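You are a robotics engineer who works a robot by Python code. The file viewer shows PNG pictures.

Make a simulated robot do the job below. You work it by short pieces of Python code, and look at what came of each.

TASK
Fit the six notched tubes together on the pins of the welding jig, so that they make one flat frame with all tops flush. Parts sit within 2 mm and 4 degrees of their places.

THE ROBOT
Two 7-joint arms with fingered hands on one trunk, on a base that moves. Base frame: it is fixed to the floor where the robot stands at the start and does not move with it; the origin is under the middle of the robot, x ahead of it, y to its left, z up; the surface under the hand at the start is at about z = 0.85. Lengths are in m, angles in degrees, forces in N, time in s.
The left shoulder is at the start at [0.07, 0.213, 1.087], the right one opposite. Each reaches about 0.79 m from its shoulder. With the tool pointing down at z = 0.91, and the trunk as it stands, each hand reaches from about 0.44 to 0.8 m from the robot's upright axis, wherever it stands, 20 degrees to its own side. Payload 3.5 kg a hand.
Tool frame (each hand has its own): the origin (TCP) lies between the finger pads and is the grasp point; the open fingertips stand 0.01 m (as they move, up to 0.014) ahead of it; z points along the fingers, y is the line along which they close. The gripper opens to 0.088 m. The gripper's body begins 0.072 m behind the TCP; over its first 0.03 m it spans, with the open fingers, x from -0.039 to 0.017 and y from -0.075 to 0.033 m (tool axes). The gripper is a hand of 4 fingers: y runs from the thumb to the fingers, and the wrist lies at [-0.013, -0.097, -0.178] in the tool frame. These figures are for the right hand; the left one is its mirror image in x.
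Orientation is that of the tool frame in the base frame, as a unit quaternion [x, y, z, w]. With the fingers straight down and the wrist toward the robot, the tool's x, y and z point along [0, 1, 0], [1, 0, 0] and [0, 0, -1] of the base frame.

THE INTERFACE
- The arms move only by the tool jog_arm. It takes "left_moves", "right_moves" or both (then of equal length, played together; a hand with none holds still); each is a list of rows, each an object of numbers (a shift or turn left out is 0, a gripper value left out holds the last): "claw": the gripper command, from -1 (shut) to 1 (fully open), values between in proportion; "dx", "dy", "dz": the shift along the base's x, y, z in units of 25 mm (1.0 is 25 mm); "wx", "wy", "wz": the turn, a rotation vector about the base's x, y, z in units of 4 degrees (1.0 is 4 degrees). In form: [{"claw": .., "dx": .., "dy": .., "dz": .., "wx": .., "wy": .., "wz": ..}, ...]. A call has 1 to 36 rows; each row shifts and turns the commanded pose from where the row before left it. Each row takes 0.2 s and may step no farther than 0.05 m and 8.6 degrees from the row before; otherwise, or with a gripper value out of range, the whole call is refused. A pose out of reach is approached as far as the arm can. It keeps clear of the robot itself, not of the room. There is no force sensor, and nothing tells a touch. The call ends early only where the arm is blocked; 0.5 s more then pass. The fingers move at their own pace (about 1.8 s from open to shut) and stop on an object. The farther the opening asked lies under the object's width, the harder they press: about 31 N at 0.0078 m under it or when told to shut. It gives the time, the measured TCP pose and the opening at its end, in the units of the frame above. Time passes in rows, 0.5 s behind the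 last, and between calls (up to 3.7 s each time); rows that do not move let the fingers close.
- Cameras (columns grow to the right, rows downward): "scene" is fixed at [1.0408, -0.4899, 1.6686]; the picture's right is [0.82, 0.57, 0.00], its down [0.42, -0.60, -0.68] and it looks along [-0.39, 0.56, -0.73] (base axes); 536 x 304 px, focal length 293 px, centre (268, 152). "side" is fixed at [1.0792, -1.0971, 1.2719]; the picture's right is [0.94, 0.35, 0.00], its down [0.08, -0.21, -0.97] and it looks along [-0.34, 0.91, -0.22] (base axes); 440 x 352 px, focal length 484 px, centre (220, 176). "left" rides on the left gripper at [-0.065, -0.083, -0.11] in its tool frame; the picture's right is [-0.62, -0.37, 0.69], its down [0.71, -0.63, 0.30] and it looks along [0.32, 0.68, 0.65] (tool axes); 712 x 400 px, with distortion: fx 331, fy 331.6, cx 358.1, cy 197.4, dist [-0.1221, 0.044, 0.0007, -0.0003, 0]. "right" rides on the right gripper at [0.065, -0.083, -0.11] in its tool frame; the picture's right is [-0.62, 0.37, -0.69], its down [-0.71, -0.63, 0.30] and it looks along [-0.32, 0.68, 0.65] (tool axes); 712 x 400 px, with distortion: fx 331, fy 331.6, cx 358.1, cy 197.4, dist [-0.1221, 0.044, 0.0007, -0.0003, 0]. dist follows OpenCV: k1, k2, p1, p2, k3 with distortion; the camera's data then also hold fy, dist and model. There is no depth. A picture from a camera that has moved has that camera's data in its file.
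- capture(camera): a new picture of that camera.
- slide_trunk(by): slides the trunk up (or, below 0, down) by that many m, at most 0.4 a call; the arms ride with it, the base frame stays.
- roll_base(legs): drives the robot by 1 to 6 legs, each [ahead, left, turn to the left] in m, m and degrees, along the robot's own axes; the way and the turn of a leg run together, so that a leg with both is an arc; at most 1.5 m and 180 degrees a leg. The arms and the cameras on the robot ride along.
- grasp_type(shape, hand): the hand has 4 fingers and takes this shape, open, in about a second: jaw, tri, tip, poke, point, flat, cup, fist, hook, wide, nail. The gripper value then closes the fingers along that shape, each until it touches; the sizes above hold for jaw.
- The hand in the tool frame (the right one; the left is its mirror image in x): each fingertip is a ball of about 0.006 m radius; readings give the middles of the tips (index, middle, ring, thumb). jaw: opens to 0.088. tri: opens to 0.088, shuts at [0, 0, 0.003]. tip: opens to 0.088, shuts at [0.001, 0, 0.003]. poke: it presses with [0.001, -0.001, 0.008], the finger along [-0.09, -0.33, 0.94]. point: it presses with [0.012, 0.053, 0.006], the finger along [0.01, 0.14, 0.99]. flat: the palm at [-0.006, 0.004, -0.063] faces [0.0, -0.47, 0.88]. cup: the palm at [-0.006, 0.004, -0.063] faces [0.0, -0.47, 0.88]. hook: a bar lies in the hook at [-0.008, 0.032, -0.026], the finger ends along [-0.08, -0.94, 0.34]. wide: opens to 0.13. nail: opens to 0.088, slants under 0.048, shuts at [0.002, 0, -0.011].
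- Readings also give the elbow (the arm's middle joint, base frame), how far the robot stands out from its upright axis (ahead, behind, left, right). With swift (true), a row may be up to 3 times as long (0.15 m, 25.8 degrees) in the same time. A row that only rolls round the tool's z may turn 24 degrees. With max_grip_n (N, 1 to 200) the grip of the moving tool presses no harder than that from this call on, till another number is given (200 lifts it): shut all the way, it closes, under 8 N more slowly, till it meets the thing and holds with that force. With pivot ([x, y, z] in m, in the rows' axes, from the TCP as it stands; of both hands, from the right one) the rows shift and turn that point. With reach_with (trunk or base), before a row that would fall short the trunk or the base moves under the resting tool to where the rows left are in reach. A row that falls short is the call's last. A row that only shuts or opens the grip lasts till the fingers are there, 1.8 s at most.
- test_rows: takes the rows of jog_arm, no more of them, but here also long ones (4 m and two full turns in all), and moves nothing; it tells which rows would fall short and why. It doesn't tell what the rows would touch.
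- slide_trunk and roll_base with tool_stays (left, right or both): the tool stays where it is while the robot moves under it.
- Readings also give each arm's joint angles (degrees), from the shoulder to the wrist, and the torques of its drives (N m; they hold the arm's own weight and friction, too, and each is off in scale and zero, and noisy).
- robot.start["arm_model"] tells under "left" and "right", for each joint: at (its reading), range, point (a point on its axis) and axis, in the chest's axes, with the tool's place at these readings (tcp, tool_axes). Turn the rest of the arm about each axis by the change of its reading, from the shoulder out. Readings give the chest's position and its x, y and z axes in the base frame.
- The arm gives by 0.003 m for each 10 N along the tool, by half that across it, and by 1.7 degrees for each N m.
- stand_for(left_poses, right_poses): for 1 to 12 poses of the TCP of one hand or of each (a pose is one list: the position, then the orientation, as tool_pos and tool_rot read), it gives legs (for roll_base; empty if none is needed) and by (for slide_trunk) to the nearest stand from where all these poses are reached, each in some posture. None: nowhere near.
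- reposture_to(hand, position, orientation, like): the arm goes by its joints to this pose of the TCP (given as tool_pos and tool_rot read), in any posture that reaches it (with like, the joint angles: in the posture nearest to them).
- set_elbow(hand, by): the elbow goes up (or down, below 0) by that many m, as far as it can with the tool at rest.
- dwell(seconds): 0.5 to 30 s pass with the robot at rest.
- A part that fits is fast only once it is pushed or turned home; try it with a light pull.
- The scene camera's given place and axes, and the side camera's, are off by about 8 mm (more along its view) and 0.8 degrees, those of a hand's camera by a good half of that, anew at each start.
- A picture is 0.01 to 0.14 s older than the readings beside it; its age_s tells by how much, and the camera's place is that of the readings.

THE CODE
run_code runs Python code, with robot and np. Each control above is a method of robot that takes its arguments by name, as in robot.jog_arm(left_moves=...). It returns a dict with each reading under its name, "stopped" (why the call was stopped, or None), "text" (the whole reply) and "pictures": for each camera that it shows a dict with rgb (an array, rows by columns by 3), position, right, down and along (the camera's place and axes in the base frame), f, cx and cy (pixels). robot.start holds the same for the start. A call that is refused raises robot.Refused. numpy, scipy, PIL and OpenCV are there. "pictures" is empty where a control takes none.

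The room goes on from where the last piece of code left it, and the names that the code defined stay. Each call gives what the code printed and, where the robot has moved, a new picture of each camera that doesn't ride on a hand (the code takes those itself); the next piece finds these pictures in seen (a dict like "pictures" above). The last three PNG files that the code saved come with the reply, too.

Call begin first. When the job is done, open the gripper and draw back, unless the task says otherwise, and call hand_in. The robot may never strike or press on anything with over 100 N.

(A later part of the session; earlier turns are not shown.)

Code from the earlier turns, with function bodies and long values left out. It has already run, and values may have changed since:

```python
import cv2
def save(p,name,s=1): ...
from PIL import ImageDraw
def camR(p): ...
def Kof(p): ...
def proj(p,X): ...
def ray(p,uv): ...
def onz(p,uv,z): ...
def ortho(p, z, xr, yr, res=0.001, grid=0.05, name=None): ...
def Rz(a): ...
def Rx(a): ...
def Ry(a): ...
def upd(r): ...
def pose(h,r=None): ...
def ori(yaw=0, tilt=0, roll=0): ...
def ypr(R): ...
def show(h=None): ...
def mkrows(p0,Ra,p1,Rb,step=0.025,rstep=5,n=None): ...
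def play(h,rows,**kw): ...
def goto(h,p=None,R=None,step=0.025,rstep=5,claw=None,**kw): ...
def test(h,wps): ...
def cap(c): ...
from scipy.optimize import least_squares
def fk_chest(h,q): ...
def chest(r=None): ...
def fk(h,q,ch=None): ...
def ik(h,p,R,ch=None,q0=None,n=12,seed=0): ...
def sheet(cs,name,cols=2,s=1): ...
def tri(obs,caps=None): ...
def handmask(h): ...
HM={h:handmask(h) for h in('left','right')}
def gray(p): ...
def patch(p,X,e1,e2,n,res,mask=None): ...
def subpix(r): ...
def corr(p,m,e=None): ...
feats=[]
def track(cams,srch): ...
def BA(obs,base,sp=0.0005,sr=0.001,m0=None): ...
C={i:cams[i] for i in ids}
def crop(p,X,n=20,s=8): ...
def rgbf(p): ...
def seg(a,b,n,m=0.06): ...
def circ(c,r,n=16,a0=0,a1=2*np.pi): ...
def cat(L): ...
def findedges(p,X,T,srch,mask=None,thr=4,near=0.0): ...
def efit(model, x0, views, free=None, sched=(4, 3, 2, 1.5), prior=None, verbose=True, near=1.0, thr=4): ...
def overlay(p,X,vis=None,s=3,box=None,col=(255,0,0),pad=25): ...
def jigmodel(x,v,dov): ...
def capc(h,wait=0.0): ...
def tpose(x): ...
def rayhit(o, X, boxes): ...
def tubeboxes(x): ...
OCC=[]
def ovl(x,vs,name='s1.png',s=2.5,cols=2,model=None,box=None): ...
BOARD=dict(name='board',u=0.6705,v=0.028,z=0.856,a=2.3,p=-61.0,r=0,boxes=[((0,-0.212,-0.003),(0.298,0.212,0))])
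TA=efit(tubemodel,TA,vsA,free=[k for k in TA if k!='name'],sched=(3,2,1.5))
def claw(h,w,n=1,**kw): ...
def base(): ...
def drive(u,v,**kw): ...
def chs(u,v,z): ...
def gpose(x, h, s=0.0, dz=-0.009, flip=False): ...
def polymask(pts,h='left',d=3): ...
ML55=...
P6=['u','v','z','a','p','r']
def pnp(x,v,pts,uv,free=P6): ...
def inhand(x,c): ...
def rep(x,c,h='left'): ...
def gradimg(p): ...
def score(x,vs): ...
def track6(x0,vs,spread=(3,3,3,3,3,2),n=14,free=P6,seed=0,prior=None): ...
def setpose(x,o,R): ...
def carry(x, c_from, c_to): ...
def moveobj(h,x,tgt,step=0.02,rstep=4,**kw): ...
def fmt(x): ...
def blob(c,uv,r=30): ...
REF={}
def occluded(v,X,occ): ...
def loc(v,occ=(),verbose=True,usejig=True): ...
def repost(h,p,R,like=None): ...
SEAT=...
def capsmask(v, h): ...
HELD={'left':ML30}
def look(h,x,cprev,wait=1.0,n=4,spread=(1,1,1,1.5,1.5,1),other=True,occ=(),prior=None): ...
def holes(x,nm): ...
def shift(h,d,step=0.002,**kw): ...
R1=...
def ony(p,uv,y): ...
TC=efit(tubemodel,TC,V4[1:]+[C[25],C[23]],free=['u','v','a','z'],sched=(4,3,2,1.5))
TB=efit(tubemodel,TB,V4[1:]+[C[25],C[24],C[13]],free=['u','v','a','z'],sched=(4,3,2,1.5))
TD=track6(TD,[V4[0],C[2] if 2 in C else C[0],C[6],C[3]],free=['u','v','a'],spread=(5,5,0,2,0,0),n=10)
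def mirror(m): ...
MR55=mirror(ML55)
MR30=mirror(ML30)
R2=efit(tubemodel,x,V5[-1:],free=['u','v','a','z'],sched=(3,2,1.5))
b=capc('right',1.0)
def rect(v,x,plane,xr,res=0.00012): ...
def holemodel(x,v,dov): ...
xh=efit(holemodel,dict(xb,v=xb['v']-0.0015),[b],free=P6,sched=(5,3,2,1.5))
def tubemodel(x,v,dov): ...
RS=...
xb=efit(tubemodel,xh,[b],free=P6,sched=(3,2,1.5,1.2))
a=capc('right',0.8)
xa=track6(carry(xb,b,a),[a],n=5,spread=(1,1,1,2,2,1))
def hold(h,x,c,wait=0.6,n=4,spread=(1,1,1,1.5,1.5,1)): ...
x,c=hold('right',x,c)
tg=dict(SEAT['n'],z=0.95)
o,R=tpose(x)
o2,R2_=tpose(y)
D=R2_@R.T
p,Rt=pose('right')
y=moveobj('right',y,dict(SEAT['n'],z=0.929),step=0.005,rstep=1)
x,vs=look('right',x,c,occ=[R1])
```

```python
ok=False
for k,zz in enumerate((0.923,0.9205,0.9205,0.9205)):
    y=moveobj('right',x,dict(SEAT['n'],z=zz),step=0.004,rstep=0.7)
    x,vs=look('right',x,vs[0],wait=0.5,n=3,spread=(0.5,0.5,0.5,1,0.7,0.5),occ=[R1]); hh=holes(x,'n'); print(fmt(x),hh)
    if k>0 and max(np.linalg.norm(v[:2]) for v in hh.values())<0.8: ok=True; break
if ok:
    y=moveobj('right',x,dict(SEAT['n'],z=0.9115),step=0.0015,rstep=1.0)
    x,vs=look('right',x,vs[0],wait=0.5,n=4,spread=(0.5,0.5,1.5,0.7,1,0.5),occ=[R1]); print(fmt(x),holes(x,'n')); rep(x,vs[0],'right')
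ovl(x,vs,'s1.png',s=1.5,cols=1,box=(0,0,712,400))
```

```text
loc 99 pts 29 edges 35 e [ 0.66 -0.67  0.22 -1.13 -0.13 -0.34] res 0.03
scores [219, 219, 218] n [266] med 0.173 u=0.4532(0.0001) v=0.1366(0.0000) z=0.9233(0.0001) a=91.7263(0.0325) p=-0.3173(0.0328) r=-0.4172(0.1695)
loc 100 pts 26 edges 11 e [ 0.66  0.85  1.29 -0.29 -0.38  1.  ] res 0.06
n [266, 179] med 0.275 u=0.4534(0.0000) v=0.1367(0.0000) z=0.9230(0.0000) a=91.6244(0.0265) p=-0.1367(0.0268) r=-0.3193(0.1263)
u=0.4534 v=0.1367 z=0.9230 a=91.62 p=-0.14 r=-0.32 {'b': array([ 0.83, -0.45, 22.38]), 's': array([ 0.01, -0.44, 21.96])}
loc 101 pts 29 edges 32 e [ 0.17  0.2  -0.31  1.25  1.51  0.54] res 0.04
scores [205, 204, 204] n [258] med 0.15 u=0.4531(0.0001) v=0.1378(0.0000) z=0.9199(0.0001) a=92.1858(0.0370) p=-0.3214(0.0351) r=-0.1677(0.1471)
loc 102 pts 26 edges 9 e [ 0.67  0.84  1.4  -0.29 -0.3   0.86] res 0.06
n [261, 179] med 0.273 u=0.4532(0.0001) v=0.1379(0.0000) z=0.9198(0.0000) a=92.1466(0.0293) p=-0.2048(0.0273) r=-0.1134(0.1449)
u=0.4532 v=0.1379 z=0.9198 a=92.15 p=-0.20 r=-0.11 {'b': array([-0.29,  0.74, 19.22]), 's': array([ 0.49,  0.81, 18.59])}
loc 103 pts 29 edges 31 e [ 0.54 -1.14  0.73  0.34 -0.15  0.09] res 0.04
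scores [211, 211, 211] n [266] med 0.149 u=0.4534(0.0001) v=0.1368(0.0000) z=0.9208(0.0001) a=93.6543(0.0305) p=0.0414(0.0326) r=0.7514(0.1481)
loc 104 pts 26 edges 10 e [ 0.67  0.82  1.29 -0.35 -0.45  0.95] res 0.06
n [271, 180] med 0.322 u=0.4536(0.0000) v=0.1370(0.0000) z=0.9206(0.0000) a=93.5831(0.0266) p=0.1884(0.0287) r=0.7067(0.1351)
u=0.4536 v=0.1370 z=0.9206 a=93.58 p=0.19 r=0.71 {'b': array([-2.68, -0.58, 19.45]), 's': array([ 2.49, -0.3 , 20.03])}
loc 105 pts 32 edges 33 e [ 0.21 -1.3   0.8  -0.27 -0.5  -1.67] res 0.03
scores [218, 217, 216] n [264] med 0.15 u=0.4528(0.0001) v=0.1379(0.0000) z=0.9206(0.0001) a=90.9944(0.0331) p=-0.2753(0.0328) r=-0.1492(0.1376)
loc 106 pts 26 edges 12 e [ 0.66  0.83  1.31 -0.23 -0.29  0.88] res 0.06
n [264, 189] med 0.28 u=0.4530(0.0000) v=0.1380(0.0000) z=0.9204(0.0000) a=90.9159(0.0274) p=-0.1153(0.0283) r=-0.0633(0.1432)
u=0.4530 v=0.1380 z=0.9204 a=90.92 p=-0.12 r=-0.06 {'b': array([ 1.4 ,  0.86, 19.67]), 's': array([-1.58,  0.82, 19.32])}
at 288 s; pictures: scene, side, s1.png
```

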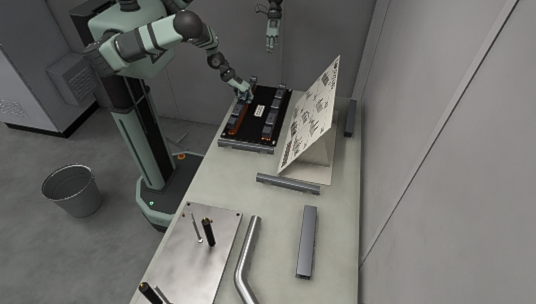

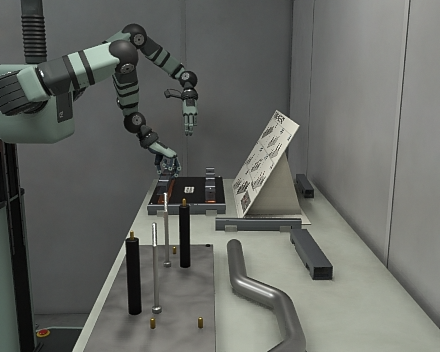

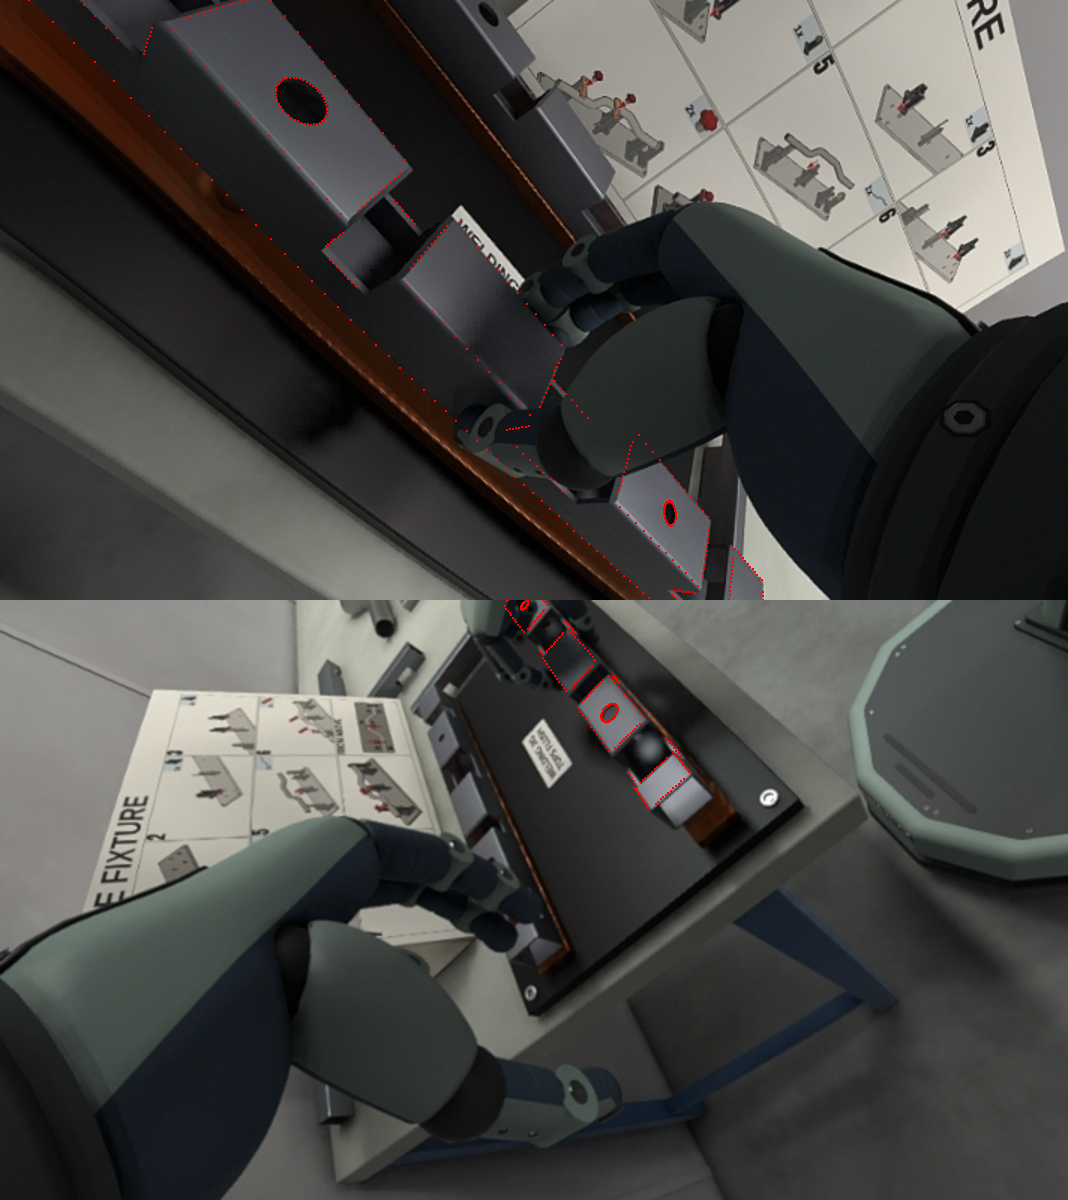

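```python
def blend(x,tg,g): return {k:x[k]+g*(tg[k]-x[k]) for k in tg}
tg=blend(x,SEAT['n'],0.7); tg['z']=0.9185
o,R=tpose(x); o2,R2_=tpose(dict(x,**tg)); D=R2_@R.T; p,Rt=pose('right'); p2=o2+D@(p-o)
rows=mkrows(p,Rt,p2,D@Rt,n=2)+mkrows(p2,Rt,p2+[0,0,-0.007],Rt,n=5)
play('right',rows)
x,vs=look('right',x,vs[0],wait=0.5,n=4,spread=(0.5,0.5,1.5,0.7,1,0.5),occ=[R1]); print(fmt(x),holes(x,'n')); rep(x,vs[0],'right')
ovl(x,vs,'s1.png',s=1.5,cols=1,box=(0,0,712,400))
```

```text
loc 107 pts 30 edges 28 e [ 1.24 -0.11 -0.04 -2.02  0.54 -1.55] res 0.04
scores [218, 218, 218, 218] n [265] med 0.151 u=0.4533(0.0001) v=0.1370(0.0000) z=0.9122(0.0001) a=91.7774(0.0318) p=-0.1663(0.0312) r=-0.0579(0.1350)
loc 108 pts 26 edges 5 e [ 0.7   0.91  1.31 -0.33 -0.33  0.87] res 0.06
n [267, 177] med 0.307 u=0.4535(0.0000) v=0.1371(0.0000) z=0.9119(0.0000) a=91.6891(0.0273) p=0.0040(0.0282) r=-0.0161(0.1305)
u=0.4535 v=0.1371 z=0.9119 a=91.69 p=0.00 r=-0.02 {'b': array([ 0.69, -0.15, 11.03]), 's': array([ 0.07, -0.13, 11.04])}
   inhand [  2.744   -0.3783 -11.7207] 0.5800916311709763 w 0.0229 [[0.0064, 0.018, 0.0044], [-0.0067, 0.0181, 0.0039], [-0.0203, -0.0041, -0.055], [-0.0003, -0.02, 0.0019]]
at 291 s; pictures: scene, side, s1.png
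```

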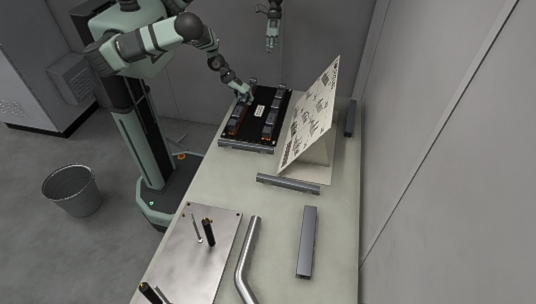

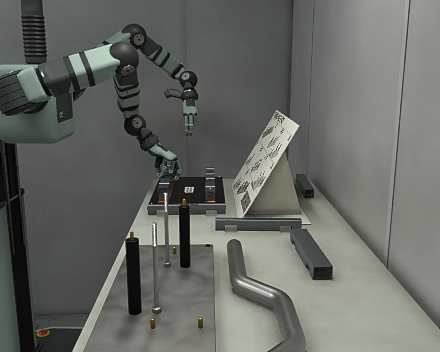

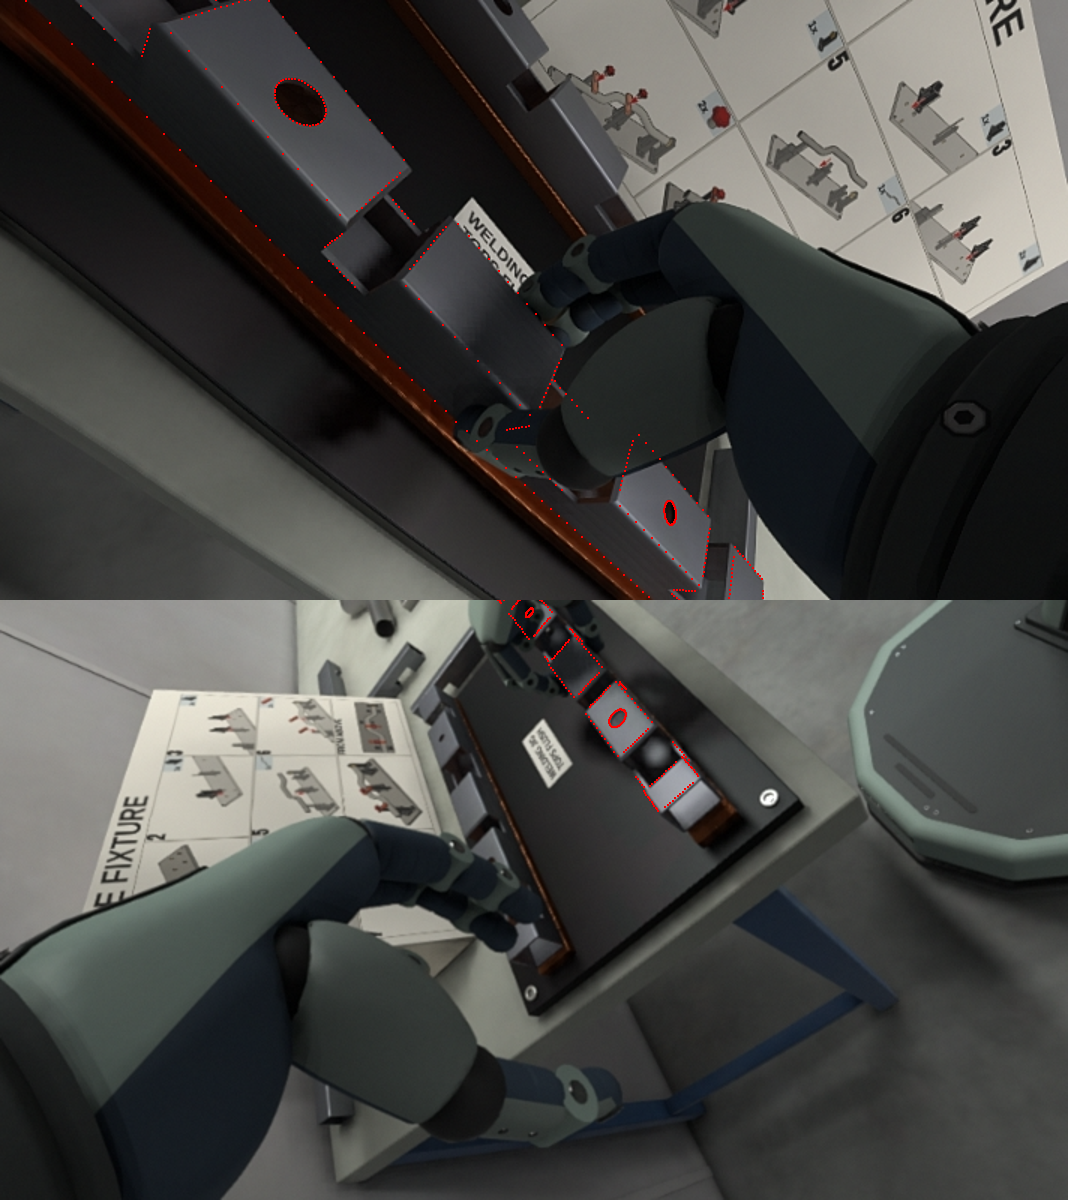

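```python
shift('right',[0,0,-0.013],0.002)
x,vs=look('right',dict(x,z=x['z']+0.001),vs[0],wait=0.5,n=4,spread=(0.5,0.5,1.5,0.7,1,0.5),occ=[R1]); print(fmt(x),holes(x,'n')); rep(x,vs[0],'right')
if abs(x['z']-0.9009)<0.0012 and abs(x['p'])<0.4:
    claw('right',0.055,1); shift('right',[0,0,0.05],0.012)
    goto('left',[0.48,0.42,1.10],ori(-60,10))
    V6=[]
    for p,R in [([0.50,0.12,1.0],ori(20,20)),([0.52,0.03,1.0],ori(50,20)),([0.53,-0.04,1.0],ori(80,15))]:
        goto('right',p,R); a=capc('right',0.5); a['mask']=MR55; V6.append(loc(a,[R1,x]))
    goto('right',[0.50,-0.15,1.05],ori(80,10))
    for p,R in [([0.53,0.26,1.0],ori(-80,15)),([0.52,0.20,1.0],ori(-40,20))]:
        goto('left',p,R); a=capc('left',0.5); a['mask']=ML55; V6.append(loc(a,[R1,x]))
    OCC[:]=[BOARD,R1,x]
    R2=efit(tubemodel,x,V6,free=P6,sched=(3,2,1.5,1.2)); print(holes(R2,'n'))
    R1=efit(tubemodel,R1,V6,free=P6,sched=(3,2,1.5,1.2)); print(holes(R1,'f'))
    sheet(V6,'s1.png')
else: ovl(x,vs,'s1.png',s=1.5,cols=1,box=(0,0,712,400))
show()
```

```text
loc 109 pts 30 edges 0 e [-0.04  0.59  0.12  0.78 -0.24 -1.38] res 0.05
scores [207, 207, 207, 207] n [251] med 0.14 u=0.4528(0.0001) v=0.1370(0.0000) z=0.9015(0.0000) a=91.8065(0.0323) p=-0.2024(0.0299) r=-0.0218(0.1424)
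loc 110 pts 26 edges 13 e [ 0.67  0.83  1.26 -0.34 -0.44  1.04] res 0.06
n [252, 186] med 0.307 u=0.4529(0.0000) v=0.1372(0.0000) z=0.9012(0.0000) a=91.7166(0.0280) p=-0.0401(0.0272) r=0.2729(0.1455)
u=0.4529 v=0.1372 z=0.9012 a=91.72 p=-0.04 r=0.27 {'b': array([-0.08, -0.09,  0.4 ]), 's': array([-0.62, -0.07,  0.28])}
   inhand [  1.9772  -0.8194 -12.3031] 0.5130494237899139 w 0.0247 [[0.0067, 0.0172, 0.003], [-0.0065, 0.0179, 0.003], [-0.0203, -0.0041, -0.055], [0.0009, -0.0203, 0.0017]]
loc 111 pts 26 edges 0 e [ 0.9   1.01  1.18 -0.04 -1.22 -1.15] res 0.05
loc 112 pts 26 edges 0 e [ 0.89 -0.05  0.3   1.21  0.16 -0.96] res 0.06
loc 113 pts 10 edges 16 e [ 0.6   0.42 -0.03  0.35 -0.34 -0.99] res 0.02
loc 114 pts 40 edges 15 e [-0.37  0.22  0.24 -1.46 -0.3   0.78] res 0.04
loc 115 pts 30 edges 0 e [ 1.21 -0.59  0.13  0.5  -0.15 -0.46] res 0.04
n [310, 223, 189, 307, 269] med 0.292 u=0.4527(0.0000) v=0.1374(0.0000) z=0.9008(0.0001) a=91.7961(0.0102) p=0.0863(0.0433) r=-1.0132(0.1333)
{'b': array([ 0.24,  0.1 , -0.18]), 's': array([-0.05,  0.13,  0.08])}
n [231, 255, 326, 380, 326] med 0.224 u=0.5924(0.0000) v=0.1417(0.0000) z=0.9009(0.0001) a=91.8733(0.0207) p=0.0206(0.0300) r=-2.8711(0.1382)
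{'b': array([ 0.57, -0.09,  0.  ]), 's': array([ 0.72, -0.17,  0.06])}
left [0.5192 0.2012 0.9992] ypr [-40.04  20.     0.36] w 0.0539 q [141.9, -11.8, -2.2, 100.0, -21.6, -24.7, -21.0] elb [0.288 0.243 1.401]
right [ 0.4988 -0.1507  1.0493] ypr [80.37 10.14 -0.  ] w 0.0543 q [137.7, 43.1, 38.2, 96.2, 41.6, -43.8, -109.5] elb [ 0.252 -0.313  1.342]
base [0.014  0.0895] -0.1999999999999993 chest z 1.1913 t 313.8
at 314 s; pictures: scene, side, s1.png
```

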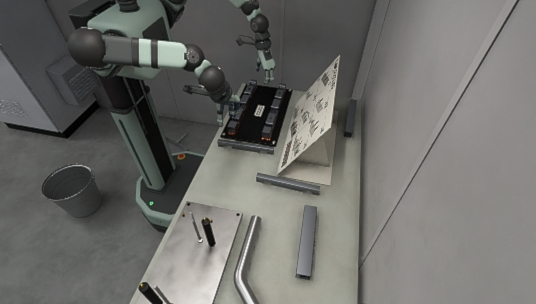

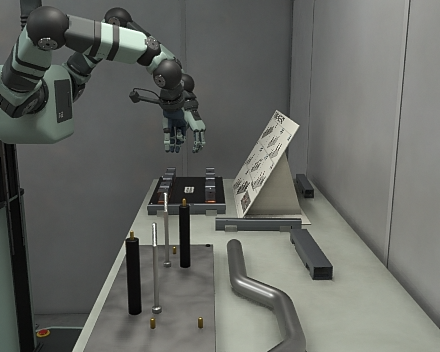

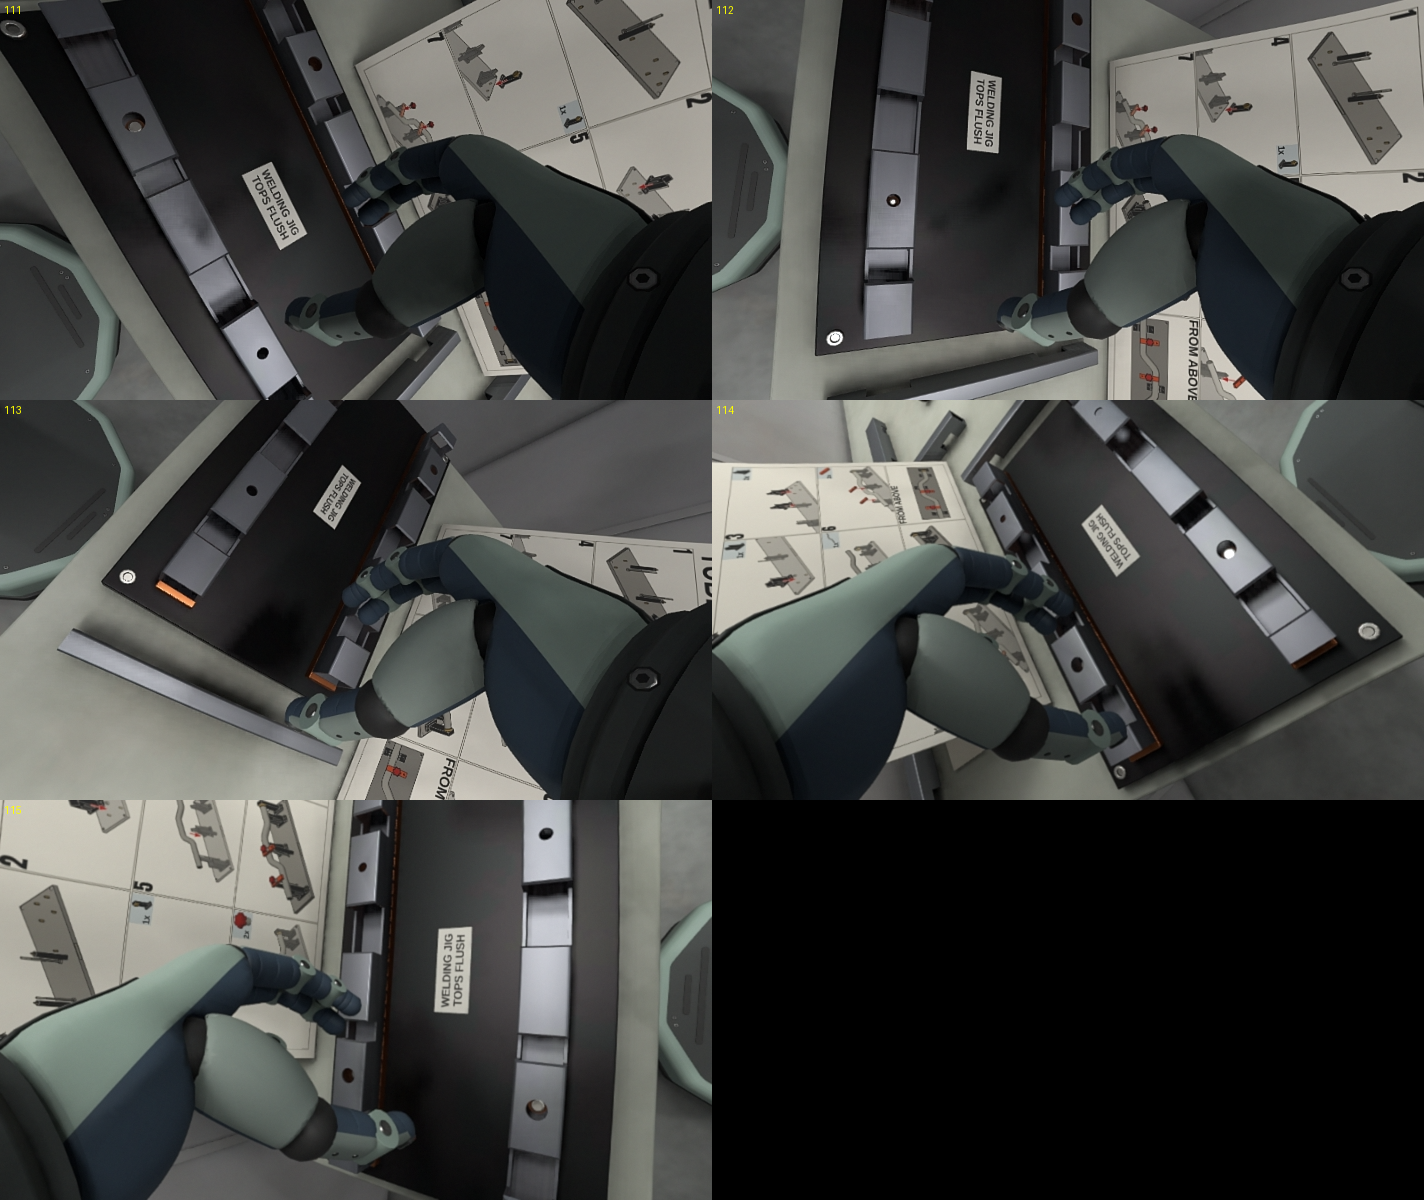

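```python
R1.update(r=0.0,p=0.0); R2.update(r=0.0,p=0.0)
R1=efit(tubemodel,R1,V6,free=['u','v','z','a'],sched=(2,1.5,1.2)); R2=efit(tubemodel,R2,V6,free=['u','v','z','a'],sched=(2,1.5,1.2))
R1.update(u=0.5928,v=0.1418,z=0.9009,a=91.87); R2.update(u=0.4529,v=0.1373,z=0.9009,a=91.85)
OCC[:]=[BOARD,R1,R2]
def seat(k):
    o1,Ra=tpose(R1); o2,Rb=tpose(R2); a=o1+Ra@[R1['c%d'%k],0,0]; b=o2+Rb@[R2['c%d'%k],0,0]; m=(a+b)/2
    return dict(u=float(m[0]),v=float(m[1]),z=0.9009,a=float(np.degrees(np.arctan2(*(a-b)[1::-1]))),p=0.0,r=0.0)
SEAT.update(B=seat(0),C=seat(1),A=seat(2),D=seat(3)); print({k:fmt(SEAT[k]) for k in 'ABCD'})
goto('left',[0.50,0.40,1.05],ori(-70,10))
g,Rg=gpose(TA,'right',0.0,dz=-0.011,flip=True); gs=gpose(SEAT['A'],'right',0,-0.011,True)
print(test('right',[(g+[0,0,0.1],Rg),(g,Rg),(g+[0,0,0.08],Rg),(gs[0]+[0,0,0.06],gs[1]),gs])[:200])
goto('right',g+[0,0,0.10],Rg,claw=0.034/0.044-1); a=capc('right',0.5); a['mask']=MR55|MR30; a=loc(a,[R1,R2])
goto('right',g+[0,0,0.04],Rg,step=0.012); b=capc('right',0.5); b['mask']=MR55|MR30; b=loc(b,[R1,R2]); show('right')
x=efit(tubemodel,TA,[a,b],free=['u','v','a','z'],sched=(4,3,2,1.5))
ovl(x,[a,b],'s1.png',s=1.8,cols=1,box=(0,0,712,400))
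```

```text
n [231, 255, 325, 377, 324] med 0.311 u=0.5925(0.0000) v=0.1417(0.0000) z=0.9009(0.0000) a=91.8424(0.0194)
n [293, 225, 182, 308, 265] med 0.302 u=0.4528(0.0000) v=0.1374(0.0000) z=0.9009(0.0001) a=91.7859(0.0111)
{'A': 'u=0.5211 v=0.1948 z=0.9009 a=1.84 p=0.00 r=0.00', 'B': 'u=0.5269 v=0.0145 z=0.9009 a=1.84 p=0.00 r=0.00', 'C': 'u=0.5238 v=0.1095 z=0.9009 a=1.84 p=0.00 r=0.00', 'D': 'u=0.5185 v=0.2744 z=0.9009 a=1.84 p=0.00 r=0.00'}
every row is in reach
right fingertips at the last pose, as now bent (base frame): [[0.405, 0.389, 0.888], [0.418, 0.395, 0.888], [0.446, 0.364, 0.938], [0.437, 0.329, 0.889]]
loc 116 pts 9 edges 9 e [-0.39  0.3   1.26  0.13  0.37 -2.13] res 0.03
loc 117 pts 9 edges 8 e [ 0.31 -0.41  0.37  0.42  0.55 -1.76] res 0.03
right [ 0.5324 -0.0868  0.9086] ypr [93.32 -0.14  0.09] w 0.0339 q [109.7, 35.5, 40.8, 82.7, 19.6, -43.5, -117.7] elb [ 0.327 -0.281  1.254]
base [0.014  0.0895] -0.1999999999999993 chest z 1.1904 t 320.7
n [184, 159] med 0.314 u=0.5337(0.0001) v=-0.0880(0.0001) a=3.7322(0.0329) z=0.8803(0.0002)
at 321 s; pictures: scene, side, s1.png
```

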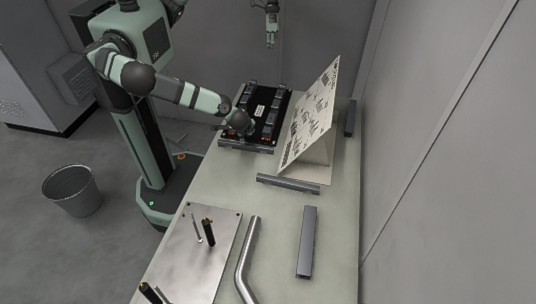

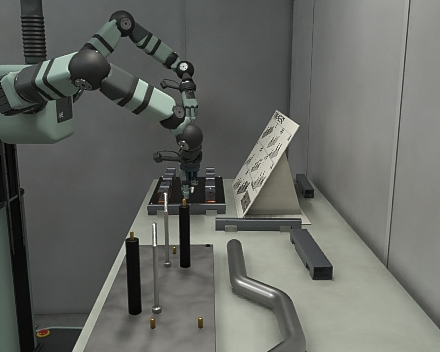

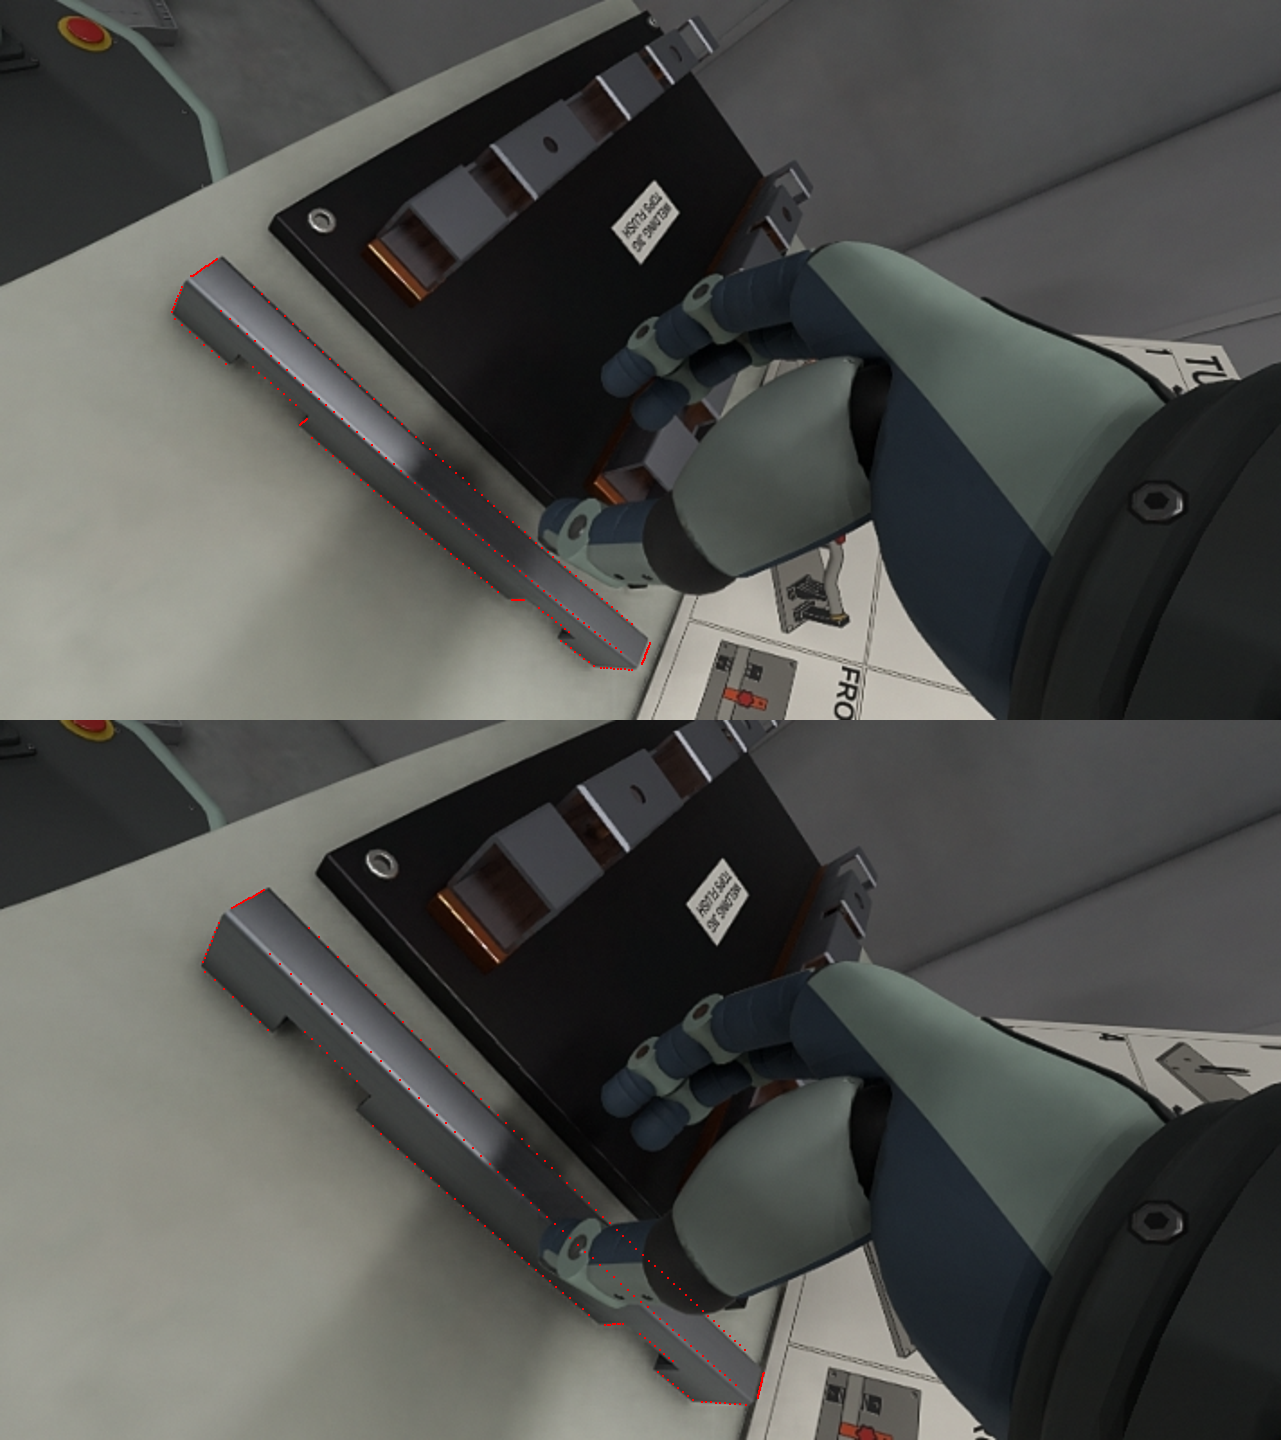

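```python
_tm=tubemodel
def tubemodel(x,v,dov):
    if 'hb' in x: return _tm(x,v,dov)
    o,R=tpose(x); L=x['L']/2; w=x['W']/2; H=x['H']; nd=x['nd']; B,xs=tubeboxes(x); E=[]; K=[]; cr=x.get('cr',0.002)
    cp=R.T@(v['position']-o); zb=-H+nd
    def add(e,k=True): E.append(e); K.append(np.full(len(e[0]),k))
    def corner(s,z):
        sz=1 if z==0 else -1; c=np.array([s*(w-cr),z-sz*cr]); d=cp[1:]-c; d/=np.linalg.norm(d)
        n=np.array([-d[1],d[0]]); n=n if n@np.array([s,sz])>0 else -n
        return c+cr*n,(n[0]*s>=-0.02 and n[1]*sz>=-0.02)
    for s in(-1,1):
        dy=s*cp[1]-w
        (y,z),k_=corner(s,0); add(seg((-L,y,z),(L,y,z),60,0.03),k_)
        add(seg((-L,s*(w-0.3*cr),-0.3*cr),(L,s*(w-0.3*cr),-0.3*cr),14,0.03),not k_)
        (y,z),k_=corner(s,-H)
        for k in (0,2,4): add(seg((xs[k],y,z),(xs[k+1],y,z),36 if k==2 else 10,0.03 if k==2 else 0.12),k_)
        for k in (1,3):
            add(seg((xs[k],s*w,zb),(xs[k+1],s*w,zb),14,0.12),dy>0.015)
            for e,sg in ((k,1),(k+1,-1)): add(seg((xs[e],s*w,zb),(xs[e],s*w,-H),10,0.18),dy>0.015)
        for e in(-L,L): add(seg((e,s*w,0),(e,s*w,-H),16,0.12),dy>0.015 and np.sign(e)*(cp[0]-e)<0.0)
    for e in (-L,L): add(seg((e,-w,0),(e,w,0),16,0.2))
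    X,T=cat(E); Xw=X@R.T+o; vis=None
    if dov:
        sh=cr*0.32
        B2=[((lo[0],lo[1]+sh,lo[2]+sh*(lo[2]==-H)),(hi[0],hi[1]-sh,hi[2]-sh*(hi[2]==0))) for lo,hi in B]
        vis=~rayhit(cp,X,B2)&np.concatenate(K)
        for y in v.get('occ',OCC):
            if y.get('name')==x.get('name'): continue
            o2,R2=tpose(y); vis&=~rayhit(R2.T@(v['position']-o2),(Xw-o2)@R2,y['boxes'] if 'boxes' in y else tubeboxes(y)[0])
    return Xw,T@R.T,vis
x=efit(tubemodel,dict(x,cr=0.002),[a,b],free=['u','v','a','z'],sched=(3,2,1.5))
xx=efit(tubemodel,x,[a,b,C[22],C[10],C[13]],free=['u','v','a','z','L','c0','c1','w0','w1','nd','cr','H'],sched=(2,1.5,1.2))
sheet([rect(b,x,'side',(-0.12,0.12),0.00016),rect(a,x,'side',(-0.12,0.12),0.00016),rect(b,x,'top',(-0.12,0.12),0.00016)],'s1.png',cols=1)
```

```text
n [184, 171] med 0.182 u=0.5334(0.0000) v=-0.0877(0.0000) a=3.5385(0.0239) z=0.8793(0.0001)
n [182, 169, 168, 166, 256] med 0.199 u=0.5332(0.0000) v=-0.0879(0.0000) a=3.4897(0.0177) z=0.8795(0.0001) L=0.2196(0.0001) c0=-0.0698(0.0001) c1=0.0697(0.0002) w0=0.0304(0.0001) w1=0.0301(0.0005) nd=0.0151(0.0002) cr=0.0022(0.0001) H=0.0305(0.0002)
at 321 s; pictures: s1.png
```

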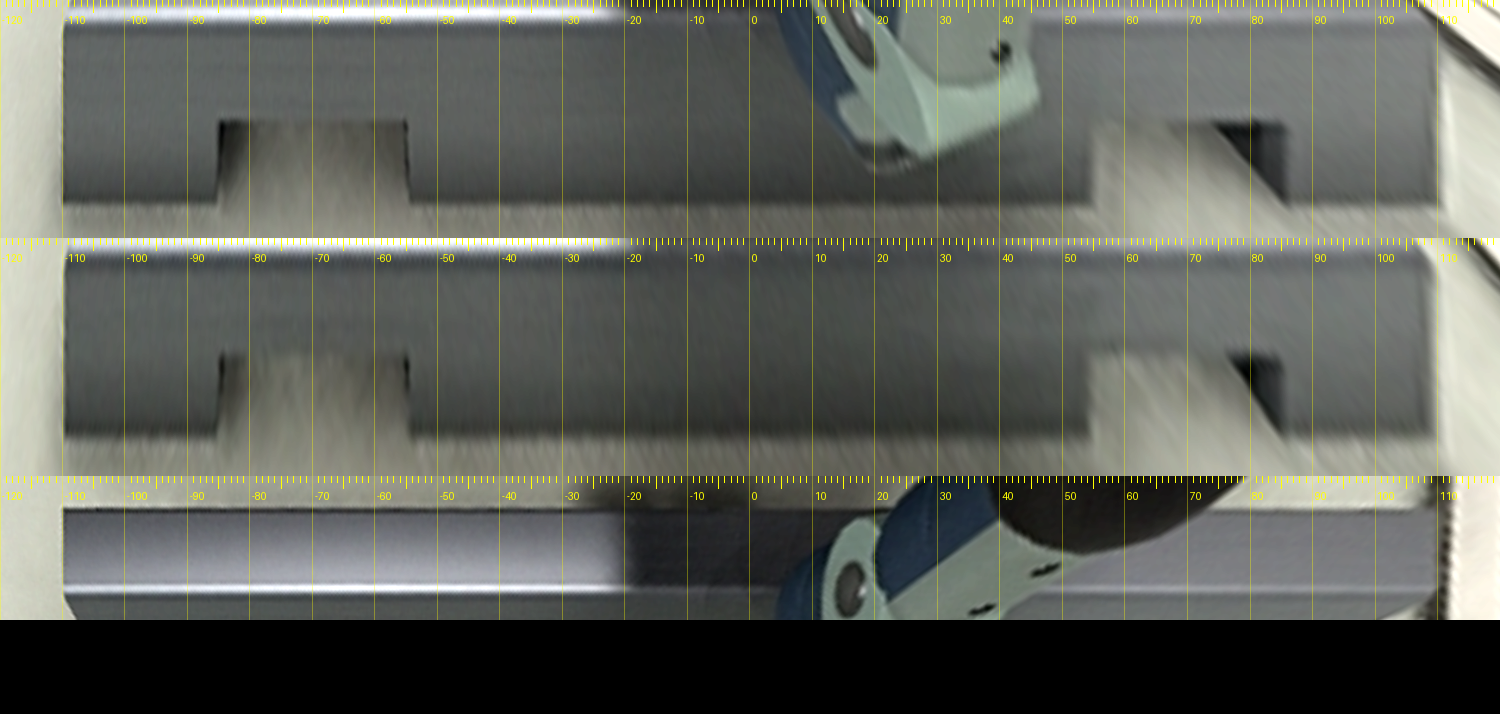

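```python
TA=dict(x,z=0.879)
for t_ in (TB,TC,TD): t_.update(cr=0.002,z=0.879)
g,Rg=gpose(TA,'right',0.0,dz=-0.011,flip=True)
goto('right',g+[0,0,0.02],Rg,step=0.01); goto('right',g,Rg,step=0.007)
claw('right',0,1,max_grip_n=10)
MR15=mirror(polymask([(0,240),(130,175),(215,143),(250,146),(310,170),(350,200),(385,240),(350,262),(335,280),(365,268),(398,275),(398,305),(360,330),(310,352),(280,345),(195,310),(185,350),(150,400),(0,400)]))
HELD['right']=MR15
a=capc('right',1.0); a['mask']=MR15; show('right')
x=track6(TA,[a],n=4,spread=(1,1,0.5,1,0.5,0.5)); rep(x,a,'right')
shift('right',[0,0,0.02],0.004); x,c=hold('right',x,a,n=6,spread=(1,1,1,2,2,2))
y=moveobj('right',x,dict(z=0.96),step=0.01)
x,c=hold('right',x,c)
ovl(x,[c],'s1.png',s=2,cols=1,box=(0,0,712,400))
```

```text
right [ 0.5343 -0.087   0.8698] ypr [93.77  0.18 -0.31] w 0.0098 q [104.2, 34.4, 41.7, 79.4, 18.8, -42.0, -120.5] elb [ 0.335 -0.277  1.225]
base [0.014  0.0895] -0.1999999999999993 chest z 1.1863 t 325.5
scores [171, 171, 171, 171] n [186] med 0.071 u=0.5327(0.0001) v=-0.0892(0.0001) z=0.8786(0.0001) a=3.8042(0.0441) p=0.0198(0.0635) r=-0.1254(0.1813)
   inhand [ 1.6876 -2.187  -8.7775] -179.96080259285196 w 0.0098 [[0.0081, 0.0102, 0.0035], [-0.0067, 0.0095, 0.0031], [-0.0204, -0.0036, -0.0548], [-0.0009, -0.013, 0.0019]]
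scores [155, 155, 107, 95, 95, 95] n [172] med 0.08 u=0.5330(0.0001) v=-0.0909(0.0001) z=0.8970(0.0001) a=4.3364(0.0654) p=0.2452(0.0926) r=-0.5445(0.2079)
   inhand [ 0.3445  0.4469 -7.5587] -179.5644408226458 w 0.0097 [[0.0077, 0.0091, 0.0034], [-0.0067, 0.0095, 0.0031], [-0.0204, -0.0036, -0.0548], [-0.0009, -0.013, 0.0019]]
scores [159, 159, 159, 159] n [176] med 0.098 u=0.5319(0.0001) v=-0.0884(0.0001) z=0.9624(0.0001) a=2.7946(0.0489) p=0.2653(0.0646) r=-0.7912(0.1998)
   inhand [  1.8511   1.2284 -10.3287] -181.10632435411088 w 0.0097 [[0.0079, 0.0097, 0.0028], [-0.0067, 0.0095, 0.0031], [-0.0204, -0.0036, -0.0548], [0.0013, -0.0131, 0.0023]]
at 330 s; pictures: scene, side, s1.png
```

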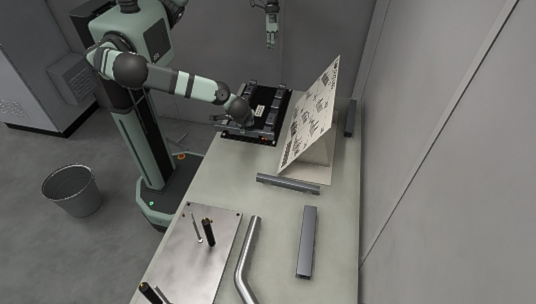

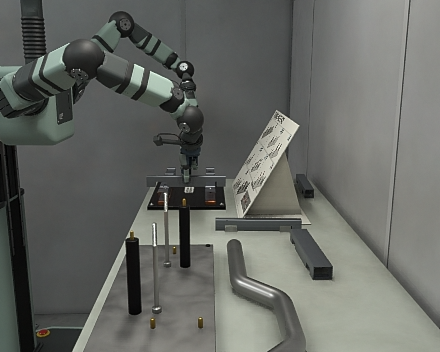

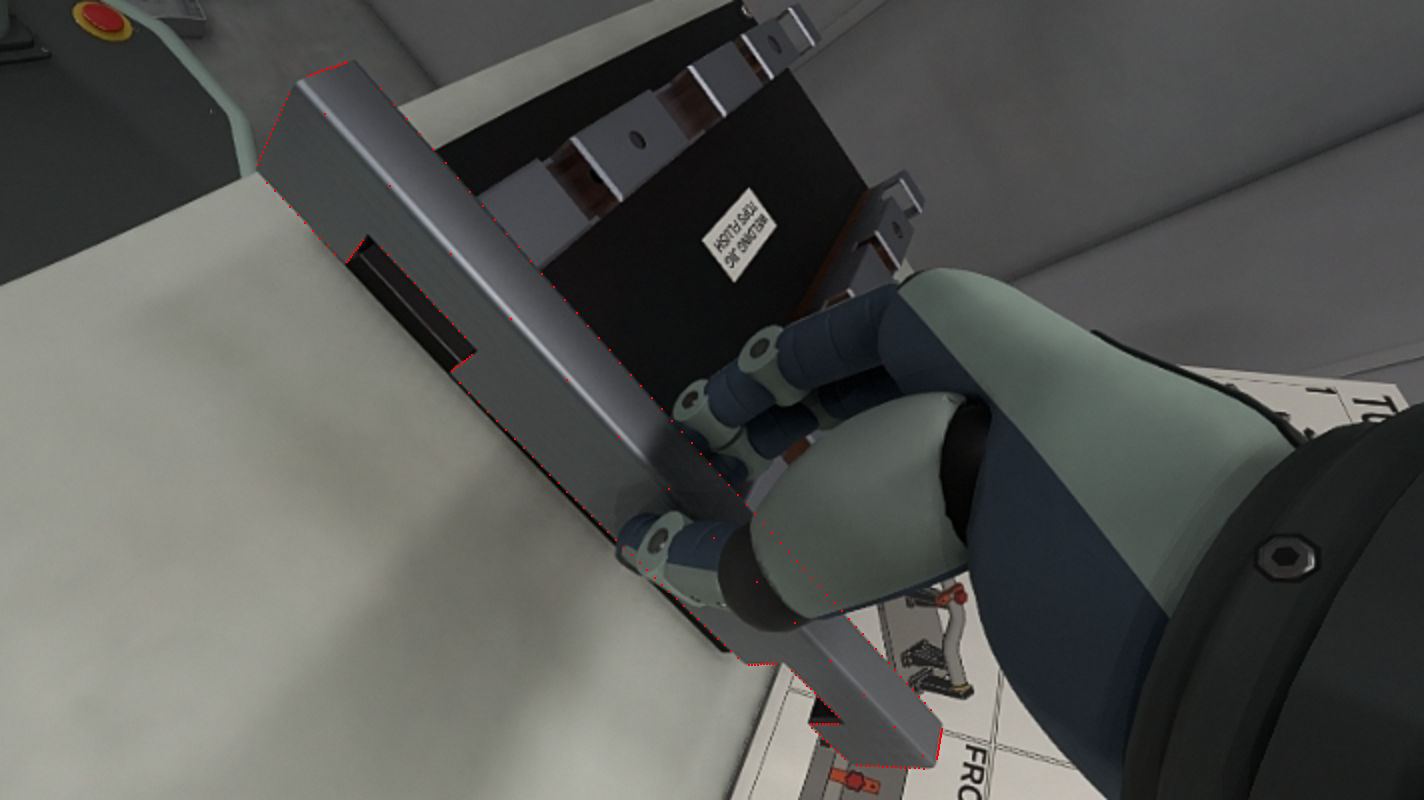

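```python
PLACED=[]
def railedges(v,occ):
    L=[]
    for r_ in (R1,R2):
        vv=dict(v,occ=[BOARD,R1,R2]); X,T,vis=_tm(r_,vv,True); vis&=X[:,2]>0.88
        L.append((X[vis],T[vis]))
    X,T=cat(L)
    if occ: k=~occluded(v,X,occ); X,T=X[k],T[k]
    return X,T
def loc(v,occ=(),verbose=True,usejig=True):
    q=v; e=np.zeros(6); z6=np.zeros(6); occ=[o for o in occ if o['name'] not in('R1','R2')]; occa=occ+[R1,R2]
    for srch,es in ((8,4),(4,2.5),(4,1.5)):
        XP=[];UV=[]
        for k,T in REF.items():
            f=feats[k]
            if 93<=k: continue
            im,ok,sc=patch(q,f['X'],f['e1'],f['e2'],f['n']+srch,0.0006,mask=v.get('mask'))
            if not ok[srch-2:-srch+2,srch-2:-srch+2].all() or sc<0.35: continue
            cs=f['X']+np.array([[0,0],[1,1],[1,-1],[-1,1],[-1,-1]])@np.array([f['e1'],f['e2']])*f['n']*0.0006
            if occluded(q,cs,occa).any(): continue
            s=subpix(cv2.matchTemplate(cv2.GaussianBlur(im,(0,0),1.0),T,cv2.TM_CCOEFF_NORMED))
            if s and s[2]>0.88: XP.append(f['X']); UV.append(proj(q,f['X']+f['e1']*(s[0]-srch)*.0006+f['e2']*(s[1]-srch)*.0006))
        XP=np.array(XP).reshape(-1,3); UV=np.array(UV).reshape(-1,2)
        X,T=railedges(q,occ); qq,n,ok,g=findedges(q,X,T,es,near=1.0,thr=4)
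        def f_(e):
            c=corr(v,z6,e); r=[e/np.r_[[.0007]*3,[.0012]*3]]
            if len(XP): r.append(((proj(c,XP)-UV)/0.15).ravel())
            if ok.any(): r.append(((proj(c,X[ok])-qq[ok])*n[ok]).sum(1)/0.7)
            return np.concatenate(r)
        s=least_squares(f_,e,loss='soft_l1',f_scale=1.0,x_scale=1e-3); e=s.x; q=corr(v,z6,e)
    if verbose: print('loc',v['id'],'pts',len(XP),'edges',ok.sum(),'e',(e*1000).round(2),'res',np.median(np.abs(proj(q,XP)-UV)).round(2) if len(XP) else '-',np.median(np.abs(((proj(q,X[ok])-qq[ok])*n[ok]).sum(1))).round(2) if ok.any() else '-')
    return q
def errs(x,k):
    # offsets (mm) of the two notch mouths from their seats, in the seat's axes
    o,R=tpose(x); s=dict(x,**SEAT[k]); 
    if abs((x['a']-s['a']+180)%360-180)>90: s['a']+=180
    o2,R2_=tpose(s)
    return np.array([R2_.T@(o+R@[c,0,-0.03]-o2-R2_@[c,0,-0.03]) for c in (-0.07,0.07)])*1000
def ovl2(x,vs,name='s1.png',s=1.8):
    ims=[]
    for v in vs:
        X,T,vis=tubemodel(x,v,True); I=overlay(v,X,vis,s=s,box=(0,0,712,400)); d=ImageDraw.Draw(I)
        for u,w in proj(v,railedges(v,[x]+PLACED)[0]): a,b=(u+.5)*s,(w+.5)*s; d.rectangle([a-.5,b-.5,a+.5,b+.5],fill=(0,255,0))
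        ims.append(I)
    sheet(ims,name,cols=1)
y=moveobj('right',x,dict(SEAT['A'],z=0.955),step=0.015,rstep=1)
goto('left',[0.53,0.36,1.02],ori(-85,5))
y=moveobj('right',y,dict(SEAT['A'],z=0.926),step=0.006)
x,vs=look('right',x,c,wait=0.6,occ=[R1,R2]); print(fmt(x),errs(x,'A').round(2)); show()
ovl2(x,vs)
```

```text
loc 121 pts 5 edges 150 e [ 0.14 -0.71 -0.71  0.61 -6.68  0.76] res 0.04 0.37
scores [151, 151, 151, 151] n [167] med 0.084 u=0.5226(0.0001) v=0.1932(0.0001) z=0.9251(0.0001) a=3.2077(0.0642) p=2.7789(0.0855) r=-0.5029(0.1830)
loc 122 pts 10 edges 415 e [0.25 0.45 0.98 0.98 1.44 0.65] res 0.06 0.32
n [164, 111] med 0.148 u=0.5231(0.0001) v=0.1929(0.0001) z=0.9253(0.0000) a=3.4179(0.0305) p=3.0541(0.0374) r=-0.2342(0.1602)
u=0.5231 v=0.1929 z=0.9253 a=3.42 p=3.05 r=-0.23 [[ 0.49 -4.04 28.21]
 [ 0.24 -0.2  20.75]]
left [0.5313 0.358  1.0201] ypr [-84.92   5.22  -0.25] w 0.0539 q [134.0, 18.2, -15.7, 81.5, -49.0, -49.7, -70.2] elb [0.303 0.402 1.363]
right [0.5231 0.1957 0.9169] ypr [92.96 -0.52 -0.34] w 0.0098 q [101.4, 1.5, 57.7, 70.6, 22.3, -29.6, -94.5] elb [ 0.374 -0.108  1.23 ]
base [0.0139 0.0896] -0.1999999999999993 chest z 1.1864 t 338.6
at 339 s; pictures: scene, side, s1.png
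```

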